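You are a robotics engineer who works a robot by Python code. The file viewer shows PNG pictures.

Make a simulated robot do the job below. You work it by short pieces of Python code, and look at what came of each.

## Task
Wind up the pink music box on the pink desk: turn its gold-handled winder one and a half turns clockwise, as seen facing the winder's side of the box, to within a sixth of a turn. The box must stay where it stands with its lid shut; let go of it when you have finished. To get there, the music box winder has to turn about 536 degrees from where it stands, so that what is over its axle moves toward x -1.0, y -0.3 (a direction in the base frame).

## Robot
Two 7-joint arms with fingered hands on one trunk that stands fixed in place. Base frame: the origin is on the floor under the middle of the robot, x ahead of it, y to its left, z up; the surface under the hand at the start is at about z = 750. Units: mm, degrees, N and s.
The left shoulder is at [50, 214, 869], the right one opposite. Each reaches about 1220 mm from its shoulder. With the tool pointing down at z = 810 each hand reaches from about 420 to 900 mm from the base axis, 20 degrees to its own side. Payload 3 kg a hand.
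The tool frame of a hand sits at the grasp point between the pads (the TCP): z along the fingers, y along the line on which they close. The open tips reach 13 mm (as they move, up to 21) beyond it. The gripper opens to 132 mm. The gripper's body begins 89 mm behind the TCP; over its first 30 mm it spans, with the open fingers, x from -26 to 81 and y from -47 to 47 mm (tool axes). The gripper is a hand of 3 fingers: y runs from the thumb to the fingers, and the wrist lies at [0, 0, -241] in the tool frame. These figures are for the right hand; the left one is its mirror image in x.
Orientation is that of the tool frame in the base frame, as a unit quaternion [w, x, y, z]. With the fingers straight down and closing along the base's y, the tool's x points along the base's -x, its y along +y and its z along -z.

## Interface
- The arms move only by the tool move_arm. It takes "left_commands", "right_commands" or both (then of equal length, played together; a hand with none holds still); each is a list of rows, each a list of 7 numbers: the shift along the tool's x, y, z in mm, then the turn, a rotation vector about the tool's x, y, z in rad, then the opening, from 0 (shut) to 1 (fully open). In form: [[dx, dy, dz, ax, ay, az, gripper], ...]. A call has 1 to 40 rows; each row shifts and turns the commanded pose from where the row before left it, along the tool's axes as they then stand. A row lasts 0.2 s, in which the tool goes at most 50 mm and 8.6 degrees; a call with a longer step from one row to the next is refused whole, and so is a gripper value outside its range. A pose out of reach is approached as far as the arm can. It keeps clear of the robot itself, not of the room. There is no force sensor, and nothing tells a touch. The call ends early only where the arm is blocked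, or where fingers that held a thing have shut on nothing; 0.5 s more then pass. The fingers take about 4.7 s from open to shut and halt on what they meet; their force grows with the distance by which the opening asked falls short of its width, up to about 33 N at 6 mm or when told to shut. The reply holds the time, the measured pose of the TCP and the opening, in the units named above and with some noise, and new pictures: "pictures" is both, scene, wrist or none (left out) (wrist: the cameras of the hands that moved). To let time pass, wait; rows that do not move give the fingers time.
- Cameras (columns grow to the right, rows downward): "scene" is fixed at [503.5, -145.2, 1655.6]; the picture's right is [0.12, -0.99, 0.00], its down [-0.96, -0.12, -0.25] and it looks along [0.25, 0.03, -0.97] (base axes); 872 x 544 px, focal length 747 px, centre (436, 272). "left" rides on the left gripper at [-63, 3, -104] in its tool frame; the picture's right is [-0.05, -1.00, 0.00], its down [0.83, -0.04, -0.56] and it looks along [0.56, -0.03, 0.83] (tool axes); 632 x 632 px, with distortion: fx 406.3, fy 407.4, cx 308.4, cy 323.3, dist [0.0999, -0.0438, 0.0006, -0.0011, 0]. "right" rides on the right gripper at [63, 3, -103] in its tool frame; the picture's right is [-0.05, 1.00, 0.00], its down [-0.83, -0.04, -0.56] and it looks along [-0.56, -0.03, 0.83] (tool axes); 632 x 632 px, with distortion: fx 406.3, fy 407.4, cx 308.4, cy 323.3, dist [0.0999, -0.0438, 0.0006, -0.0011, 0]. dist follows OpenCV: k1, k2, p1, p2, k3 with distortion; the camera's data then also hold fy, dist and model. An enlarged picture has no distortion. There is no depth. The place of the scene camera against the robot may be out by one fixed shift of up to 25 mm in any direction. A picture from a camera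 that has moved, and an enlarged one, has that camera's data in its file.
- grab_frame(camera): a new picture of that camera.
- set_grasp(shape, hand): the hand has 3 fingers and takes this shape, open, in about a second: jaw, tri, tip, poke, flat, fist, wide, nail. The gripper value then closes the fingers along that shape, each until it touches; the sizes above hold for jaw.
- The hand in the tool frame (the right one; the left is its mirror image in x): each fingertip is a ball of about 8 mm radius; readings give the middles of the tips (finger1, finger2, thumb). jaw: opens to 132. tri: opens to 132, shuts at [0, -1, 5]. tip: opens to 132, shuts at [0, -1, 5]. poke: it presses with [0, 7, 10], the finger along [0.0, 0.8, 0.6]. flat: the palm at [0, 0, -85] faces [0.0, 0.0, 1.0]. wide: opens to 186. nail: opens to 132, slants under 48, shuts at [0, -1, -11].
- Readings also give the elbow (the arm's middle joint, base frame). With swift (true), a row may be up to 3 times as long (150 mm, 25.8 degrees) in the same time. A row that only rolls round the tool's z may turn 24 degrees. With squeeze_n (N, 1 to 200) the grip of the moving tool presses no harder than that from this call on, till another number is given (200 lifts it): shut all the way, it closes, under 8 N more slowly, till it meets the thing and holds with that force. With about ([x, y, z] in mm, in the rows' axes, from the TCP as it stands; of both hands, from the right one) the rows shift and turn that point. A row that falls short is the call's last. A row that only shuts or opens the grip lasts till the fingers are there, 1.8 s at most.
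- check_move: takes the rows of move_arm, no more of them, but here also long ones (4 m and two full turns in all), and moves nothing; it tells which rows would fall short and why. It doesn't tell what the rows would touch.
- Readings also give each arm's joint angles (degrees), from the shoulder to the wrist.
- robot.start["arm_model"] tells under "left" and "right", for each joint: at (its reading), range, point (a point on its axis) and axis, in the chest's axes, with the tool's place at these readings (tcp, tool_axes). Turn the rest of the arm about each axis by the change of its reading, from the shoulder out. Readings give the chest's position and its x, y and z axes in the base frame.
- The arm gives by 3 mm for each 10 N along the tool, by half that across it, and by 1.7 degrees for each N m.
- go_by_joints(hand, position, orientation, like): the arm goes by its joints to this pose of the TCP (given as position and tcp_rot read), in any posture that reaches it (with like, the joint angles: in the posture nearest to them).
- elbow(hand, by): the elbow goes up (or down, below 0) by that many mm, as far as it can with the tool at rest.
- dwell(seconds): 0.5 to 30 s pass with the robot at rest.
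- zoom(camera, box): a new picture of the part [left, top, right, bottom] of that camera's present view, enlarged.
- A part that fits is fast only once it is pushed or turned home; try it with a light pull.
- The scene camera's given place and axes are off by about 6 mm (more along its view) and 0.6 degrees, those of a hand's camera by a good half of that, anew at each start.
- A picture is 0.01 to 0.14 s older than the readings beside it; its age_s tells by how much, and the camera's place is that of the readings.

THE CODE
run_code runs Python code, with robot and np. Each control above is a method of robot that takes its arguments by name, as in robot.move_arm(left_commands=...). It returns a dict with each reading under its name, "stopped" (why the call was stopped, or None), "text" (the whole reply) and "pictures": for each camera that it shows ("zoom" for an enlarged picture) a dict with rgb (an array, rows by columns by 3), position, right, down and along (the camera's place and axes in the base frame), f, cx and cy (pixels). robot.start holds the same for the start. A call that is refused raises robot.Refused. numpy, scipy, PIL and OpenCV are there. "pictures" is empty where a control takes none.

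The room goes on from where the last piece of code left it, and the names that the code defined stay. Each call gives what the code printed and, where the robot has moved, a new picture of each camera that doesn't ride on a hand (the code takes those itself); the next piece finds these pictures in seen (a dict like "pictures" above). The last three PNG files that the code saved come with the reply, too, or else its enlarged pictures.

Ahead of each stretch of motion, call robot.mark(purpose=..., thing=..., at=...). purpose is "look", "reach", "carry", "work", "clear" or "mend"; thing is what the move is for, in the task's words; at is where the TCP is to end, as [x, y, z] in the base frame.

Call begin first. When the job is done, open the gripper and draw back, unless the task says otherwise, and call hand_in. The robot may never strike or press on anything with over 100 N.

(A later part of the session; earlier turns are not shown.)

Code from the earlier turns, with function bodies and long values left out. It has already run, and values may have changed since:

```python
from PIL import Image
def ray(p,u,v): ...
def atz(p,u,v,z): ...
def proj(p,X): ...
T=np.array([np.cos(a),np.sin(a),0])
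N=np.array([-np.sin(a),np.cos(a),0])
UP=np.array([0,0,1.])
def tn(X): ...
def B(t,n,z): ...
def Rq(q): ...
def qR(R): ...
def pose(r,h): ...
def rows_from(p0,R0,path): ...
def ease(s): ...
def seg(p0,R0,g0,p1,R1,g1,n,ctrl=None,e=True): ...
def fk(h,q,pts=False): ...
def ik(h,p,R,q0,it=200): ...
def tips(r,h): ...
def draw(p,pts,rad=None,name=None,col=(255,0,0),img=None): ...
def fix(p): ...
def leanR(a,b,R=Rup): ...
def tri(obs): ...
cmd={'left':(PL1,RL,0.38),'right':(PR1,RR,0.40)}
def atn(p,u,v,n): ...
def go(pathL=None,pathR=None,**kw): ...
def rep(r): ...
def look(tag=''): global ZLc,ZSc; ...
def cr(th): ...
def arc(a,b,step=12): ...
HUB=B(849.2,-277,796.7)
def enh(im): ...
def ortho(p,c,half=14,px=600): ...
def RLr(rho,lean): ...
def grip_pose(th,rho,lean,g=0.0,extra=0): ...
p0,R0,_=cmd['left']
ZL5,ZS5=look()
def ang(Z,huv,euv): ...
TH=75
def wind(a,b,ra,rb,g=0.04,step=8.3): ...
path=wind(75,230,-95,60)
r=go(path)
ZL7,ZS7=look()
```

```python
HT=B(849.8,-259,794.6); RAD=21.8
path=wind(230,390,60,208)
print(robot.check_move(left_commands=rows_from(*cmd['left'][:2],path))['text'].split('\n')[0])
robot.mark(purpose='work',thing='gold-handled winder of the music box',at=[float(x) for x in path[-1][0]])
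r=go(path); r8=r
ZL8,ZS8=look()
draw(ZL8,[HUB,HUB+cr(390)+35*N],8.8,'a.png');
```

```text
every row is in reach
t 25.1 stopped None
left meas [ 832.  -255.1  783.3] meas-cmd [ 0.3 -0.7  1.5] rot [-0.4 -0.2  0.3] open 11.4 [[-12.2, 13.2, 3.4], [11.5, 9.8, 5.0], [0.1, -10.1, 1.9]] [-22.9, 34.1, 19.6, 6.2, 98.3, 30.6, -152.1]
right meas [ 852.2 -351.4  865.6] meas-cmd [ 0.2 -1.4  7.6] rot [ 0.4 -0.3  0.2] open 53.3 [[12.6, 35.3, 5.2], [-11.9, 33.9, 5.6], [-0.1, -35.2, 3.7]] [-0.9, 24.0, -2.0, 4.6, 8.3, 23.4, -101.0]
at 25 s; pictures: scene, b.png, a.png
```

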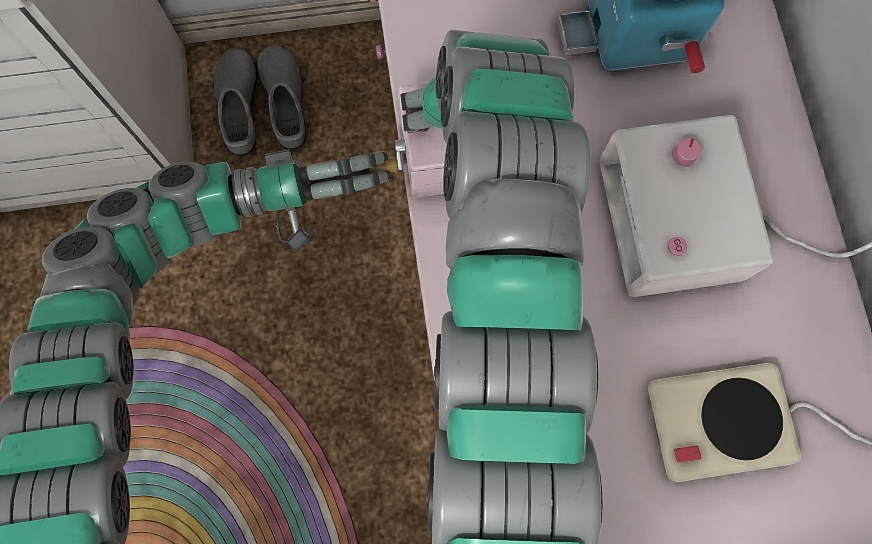

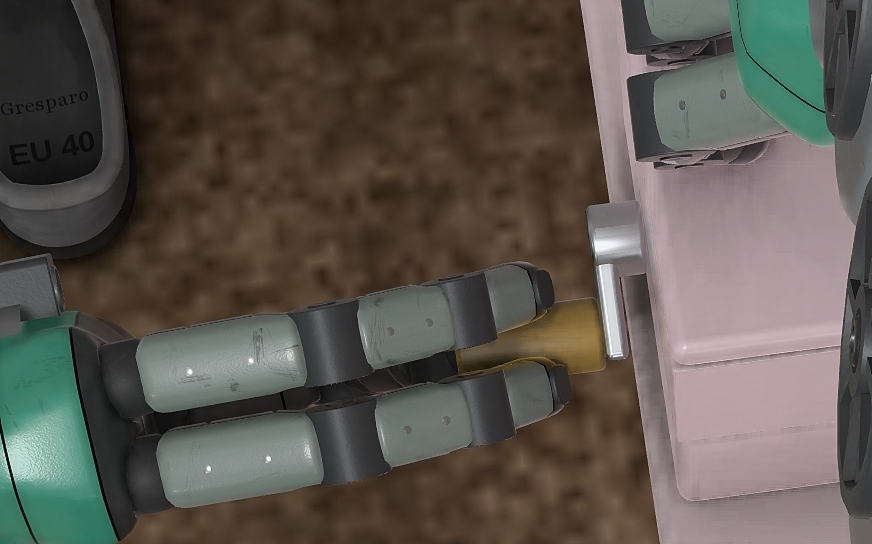

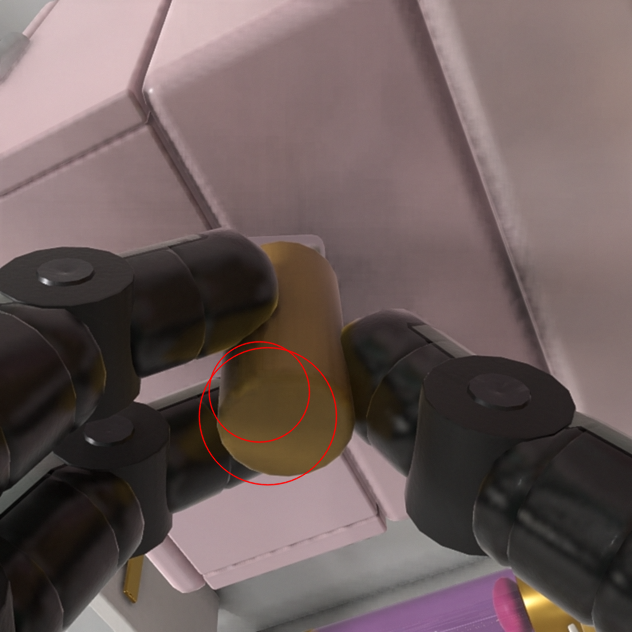

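```python
HT=B(849.9,-259,795.2); RAD=21.8
p0,R0,_=cmd['left']; TH=388
pc=HT+cr(TH)-RLr(0,4)@np.array([0,0,4.5])
path=[(p0,R0,0.23),(pc,RLr(200,4),0.23)]+[(pc,RLr(rho,4),0.23) for rho in [184,162,138.5,115,92,70,53]]+[grip_pose(TH,45,4,0.23)]
rows=rows_from(p0,R0,path); print(np.round(rows,3))
print(robot.check_move(left_commands=rows_from(p0,R0,path+wind(TH,541,45,198)))['text'].split('\n')[0])
robot.mark(purpose='reach',thing='gold handle of the winder (new grip at the wrist limit)',at=[float(x) for x in path[-1][0]])
r=go(path); r9=r
ZL9,ZS9=look()
draw(ZL9,[HUB,HUB+cr(TH)+35*N],8.8,'a.png');
```

```text
[[ 0.     0.     0.     0.     0.     0.     0.23 ]
 [ 0.357  3.443 -0.019 -0.     0.    -0.14   0.23 ]
 [ 0.     0.     0.     0.     0.    -0.279  0.23 ]
 [ 0.     0.     0.     0.     0.    -0.384  0.23 ]
 [ 0.     0.     0.     0.    -0.    -0.41   0.23 ]
 [ 0.     0.     0.    -0.     0.    -0.41   0.23 ]
 [ 0.     0.     0.     0.    -0.    -0.401  0.23 ]
 [ 0.     0.     0.     0.     0.    -0.384  0.23 ]
 [ 0.     0.     0.    -0.    -0.    -0.297  0.23 ]
 [-0.306 -2.179 -0.    -0.     0.    -0.14   0.23 ]]
every row is in reach
t 28.4 stopped None
left meas [ 828.  -254.   784.2] meas-cmd [-0.8  0.6 -2.3] rot [ 0.1 -0.  -0.3] open 30.1 [[-11.4, 22.8, 5.3], [12.4, 22.9, 4.5], [-0.4, -24.7, 3.7]] [2.2, 31.1, 2.9, 10.2, 98.1, 27.4, 0.6]
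right meas [ 852.1 -350.8  865.9] meas-cmd [ 0.1 -0.8  7.9] rot [ 0.1 -0.3  0.1] open 53.7 [[12.6, 35.3, 5.2], [-11.9, 33.9, 5.6], [-0.1, -36.8, 4.3]] [-0.9, 24.0, -1.9, 4.6, 8.4, 23.4, -101.1]
at 28 s; pictures: scene, b.png, a.png
```

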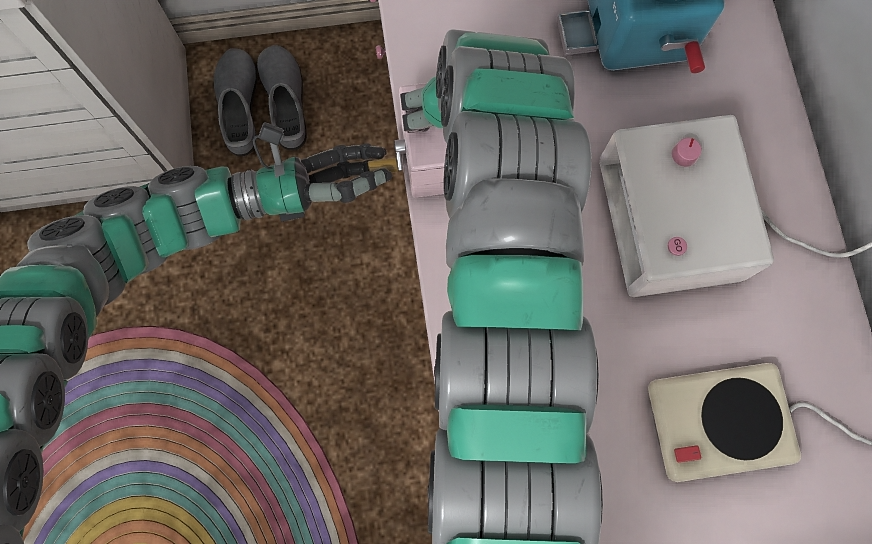

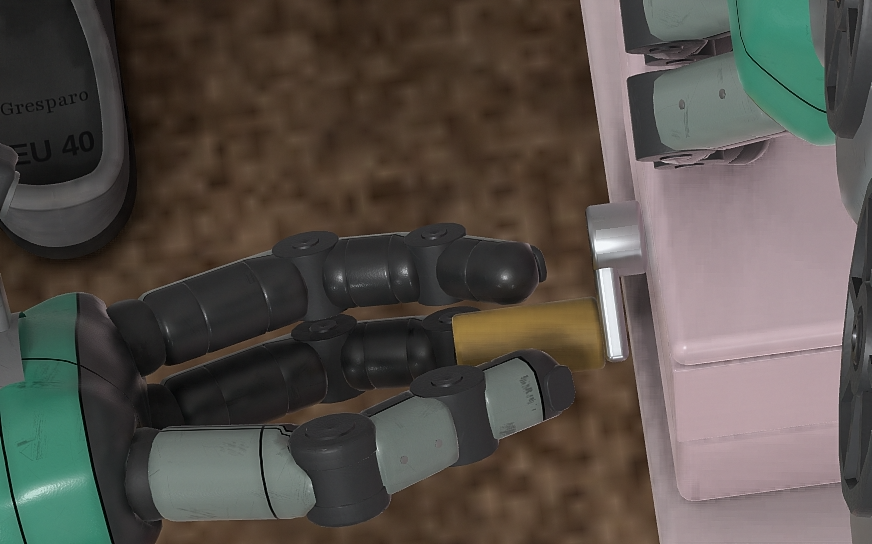

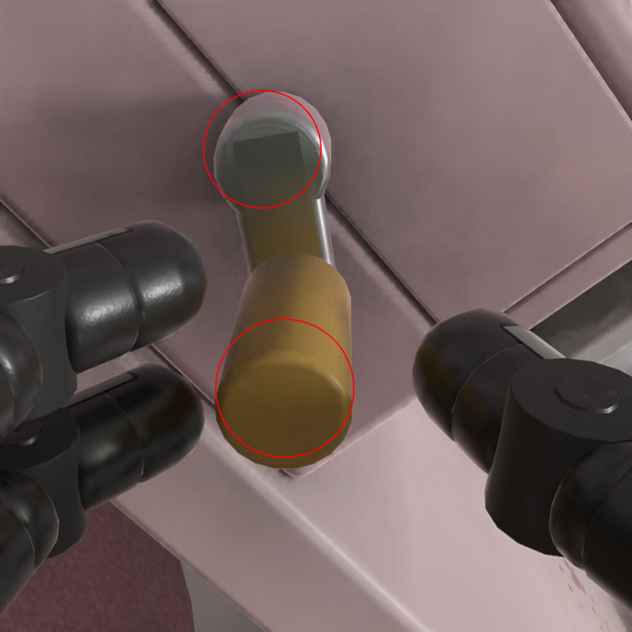

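```python
ang(ZL9,(271,166),(284,407))
TH=392
path=[grip_pose(TH,45,4,0.2),grip_pose(TH,45,4,0.04)]+wind(TH,539,45,192)
print(robot.check_move(left_commands=rows_from(*cmd['left'][:2],path))['text'].split('\n')[0])
robot.mark(purpose='work',thing='gold-handled winder of the music box',at=[float(x) for x in path[-1][0]])
r=go(path); r10=r
ZL10,ZS10=look()
draw(ZL10,[HUB,HUB+cr(540)+35*N],8.8,'a.png');
```

```text
hub [ 846.4 -277.   796. ] end [ 827.9 -242.   784.5] angle 31.8 R 21.8
every row is in reach
t 33.9 stopped None
left meas [ 871.1 -256.   791.7] meas-cmd [-0.7 -1.5 -1. ] rot [-0.2 -0.2  0.1] open 12.3 [[-12.2, 12.3, 3.8], [11.9, 8.9, 3.5], [-0.2, -12.8, 2.5]] [-5.2, 34.9, 7.9, 3.4, 97.9, 28.1, -130.1]
right meas [ 851.7 -351.2  866.4] meas-cmd [-0.3 -1.2  8.4] rot [ 0.1 -0.2 -0. ] open 51.6 [[11.7, 33.5, 5.6], [-11.9, 33.9, 5.6], [0.0, -34.5, 3.5]] [-0.9, 24.0, -1.9, 4.5, 8.4, 23.5, -101.1]
at 34 s; pictures: scene, b.png, a.png
```

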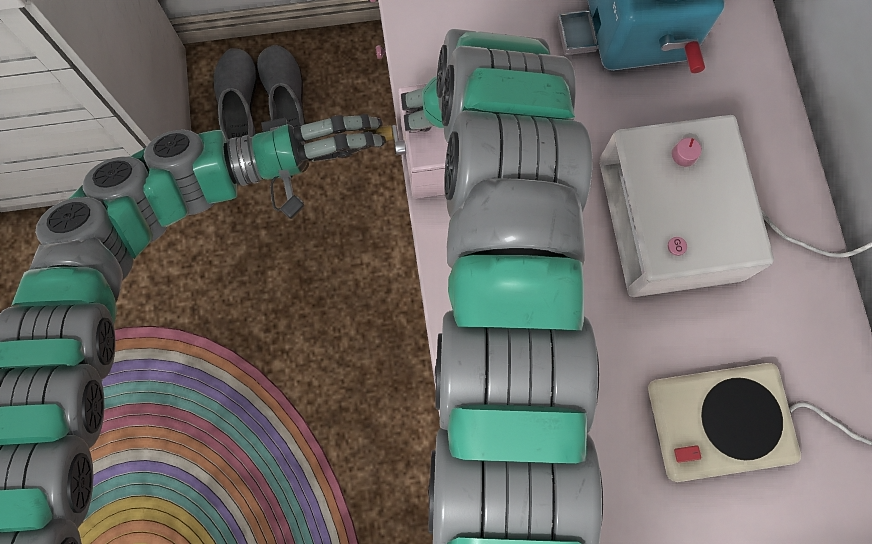

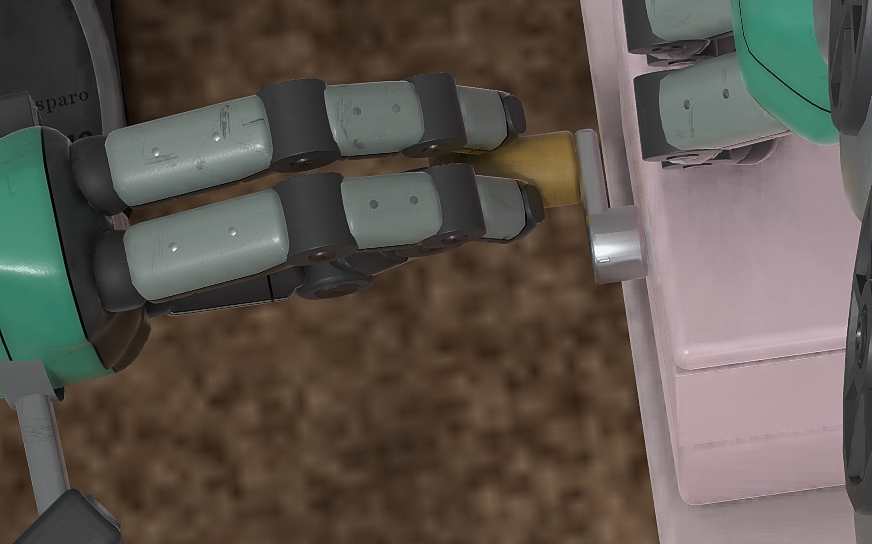

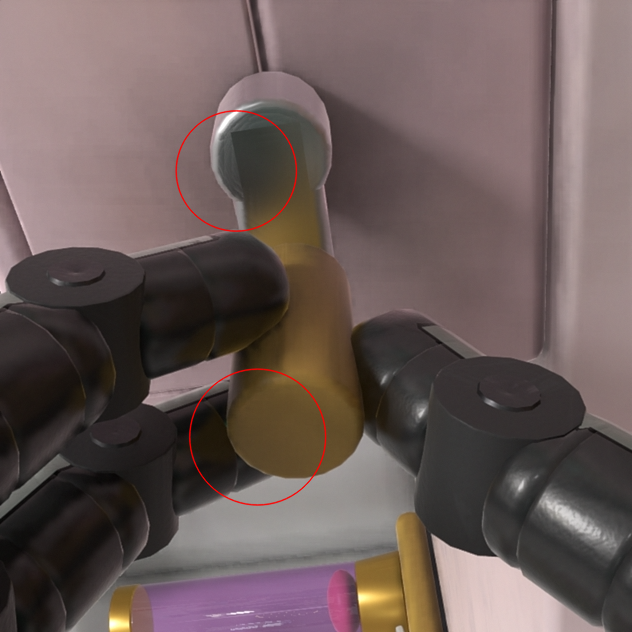

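```python
ang(ZL10,(271,152),(296,421))
p0,R0,_=cmd['left']; q0,Q0,_=cmd['right']
PLe=p0+N*110-T*12+UP*12; PRe=B(815,-355,940)
pathL=[(p0,R0,0.28)]+seg(p0,R0,0.28,PLe,R0,0.6,8,ctrl=p0+N*60)
pathR=[(q0,Q0,0.4)]*2+seg(q0,Q0,0.4,PRe,Q0,0.4,7,ctrl=q0+UP*35)
pathR=[(p,R,g if i<5 else 0.4+0.04*(i-4)) for i,(p,R,g) in enumerate(pathR)]
c=robot.check_move(left_commands=rows_from(p0,R0,pathL),right_commands=rows_from(q0,Q0,pathR))['text']; print(c)
if c.startswith('every row'):
    robot.mark(purpose='clear',thing='winder and music box',at=[float(x) for x in PLe])
    r=go(pathL,pathR,pictures='both'); r11=r
    Image.fromarray(r['pictures']['left']['rgb']).save('left.png')
    ZS11=robot.zoom(camera='scene',box=[350,50,560,220])['pictures']['zoom']; Image.fromarray(ZS11['rgb']).save('b.png')
```

```text
hub [ 847.3 -277.   791.1] end [ 869.3 -242.   791.3] angle 180.5 R 22.0
every row is in reach
left fingertips at the last pose, as now bent (base frame): [[855.0, 76.0, 812.0], [878.0, 84.0, 813.0], [870.0, 84.0, 791.0]]
right fingertips at the last pose, as now bent (base frame): [[861.0, -100.0, 934.0], [883.0, -94.0, 943.0], [889.0, -163.0, 935.0]]
t 37.2 stopped None
left meas [ 859.2 -145.5  802.7] meas-cmd [-0.7 -1.1 -2. ] rot [ 0.2  0.1 -0. ] open 77.3 [[-11.4, 46.8, 5.3], [12.0, 47.6, 5.0], [-0.3, -48.5, 4.2]] [-6.0, 32.2, 14.8, 7.4, 90.1, 31.8, -137.4]
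right meas [ 815.6 -354.8  941. ] meas-cmd [0.6 0.2 1. ] rot [-0.1 -0.2  0. ] open 74.1 [[11.7, 44.4, 6.3], [-11.6, 46.1, 5.4], [-0.8, -44.6, 4.9]] [-0.1, 20.2, -1.8, 7.3, 9.5, 23.8, -102.5]
at 37 s; pictures: scene, left.png, b.png
```

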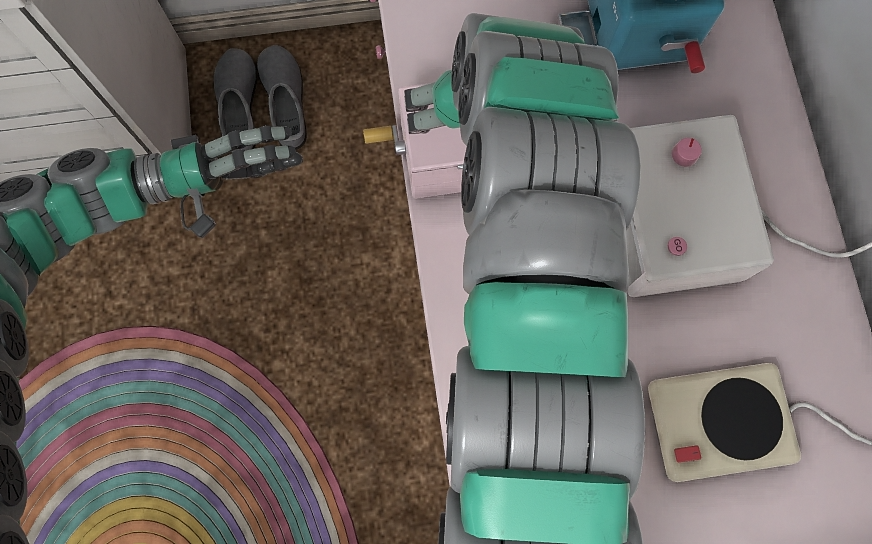

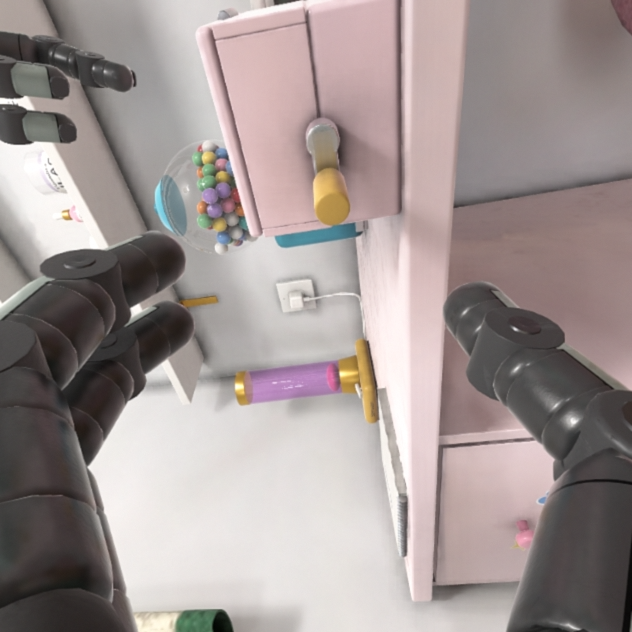

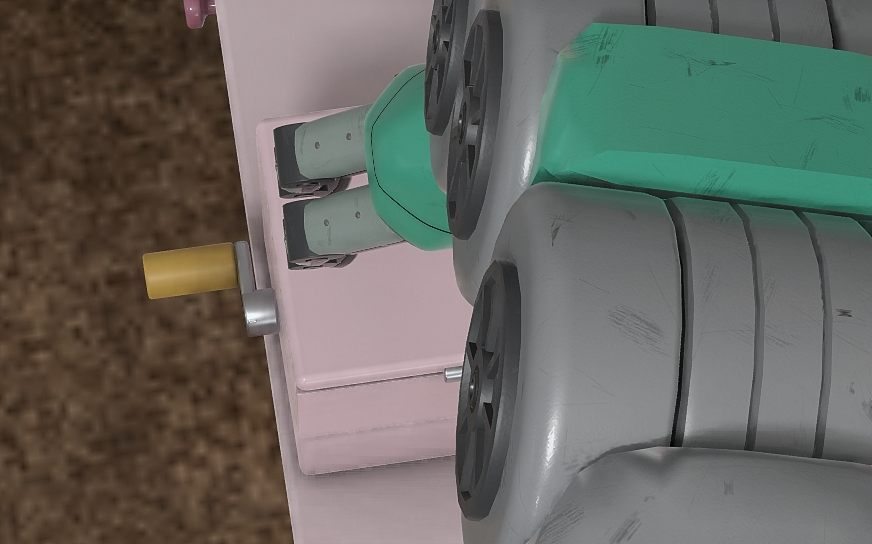

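```python
ang(r11['pictures']['left'],(323,137),(334,208))
robot.dwell(seconds=2)
ZE=robot.zoom(camera='left',box=[170,0,430,260])['pictures']['zoom']; Image.fromarray(ZE['rgb']).save('a.png')
print(proj(ZE,atn(r11['pictures']['left'],323,137,-277)),proj(ZE,atn(r11['pictures']['left'],334,208,-242)))
```

```text
hub [ 845.1 -277.   791.6] end [ 869.3 -242.   790.8] angle 178.0 R 24.3
[370.2276893  322.25276962] [397.12712221 490.48797727]
at 39 s; pictures: scene, a.png
```

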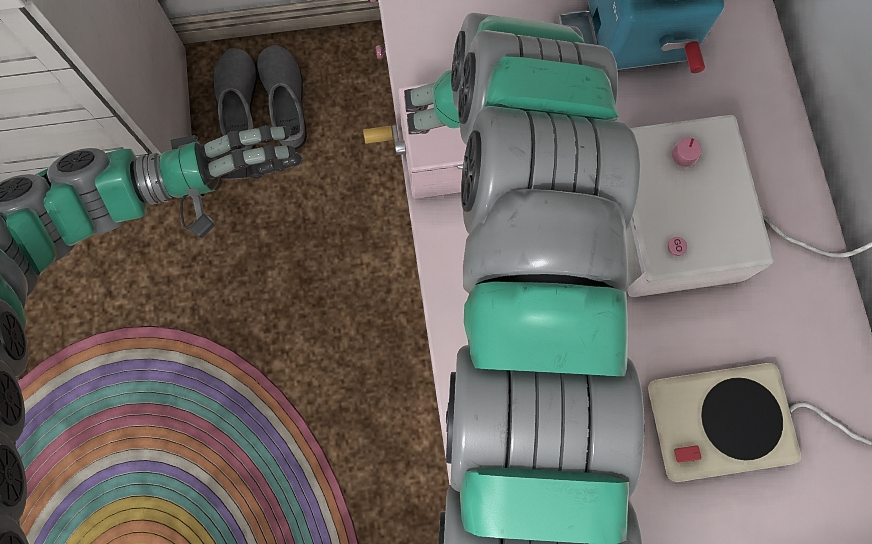

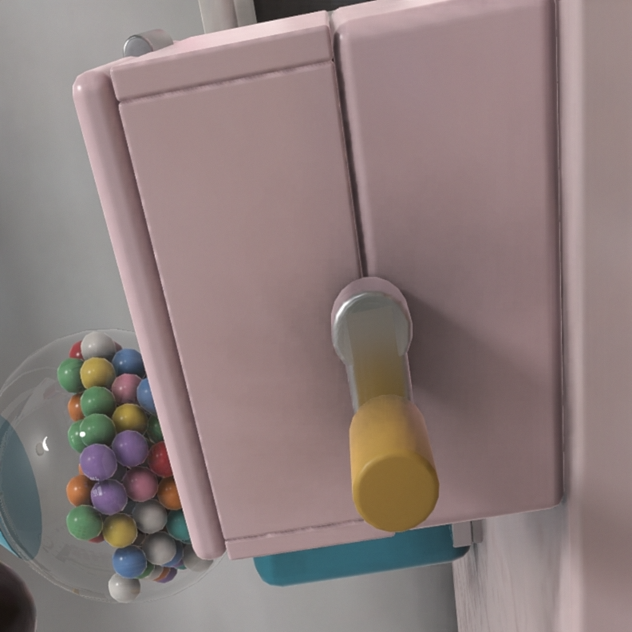

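Request:
hand_in()

```text
Handed in.
```

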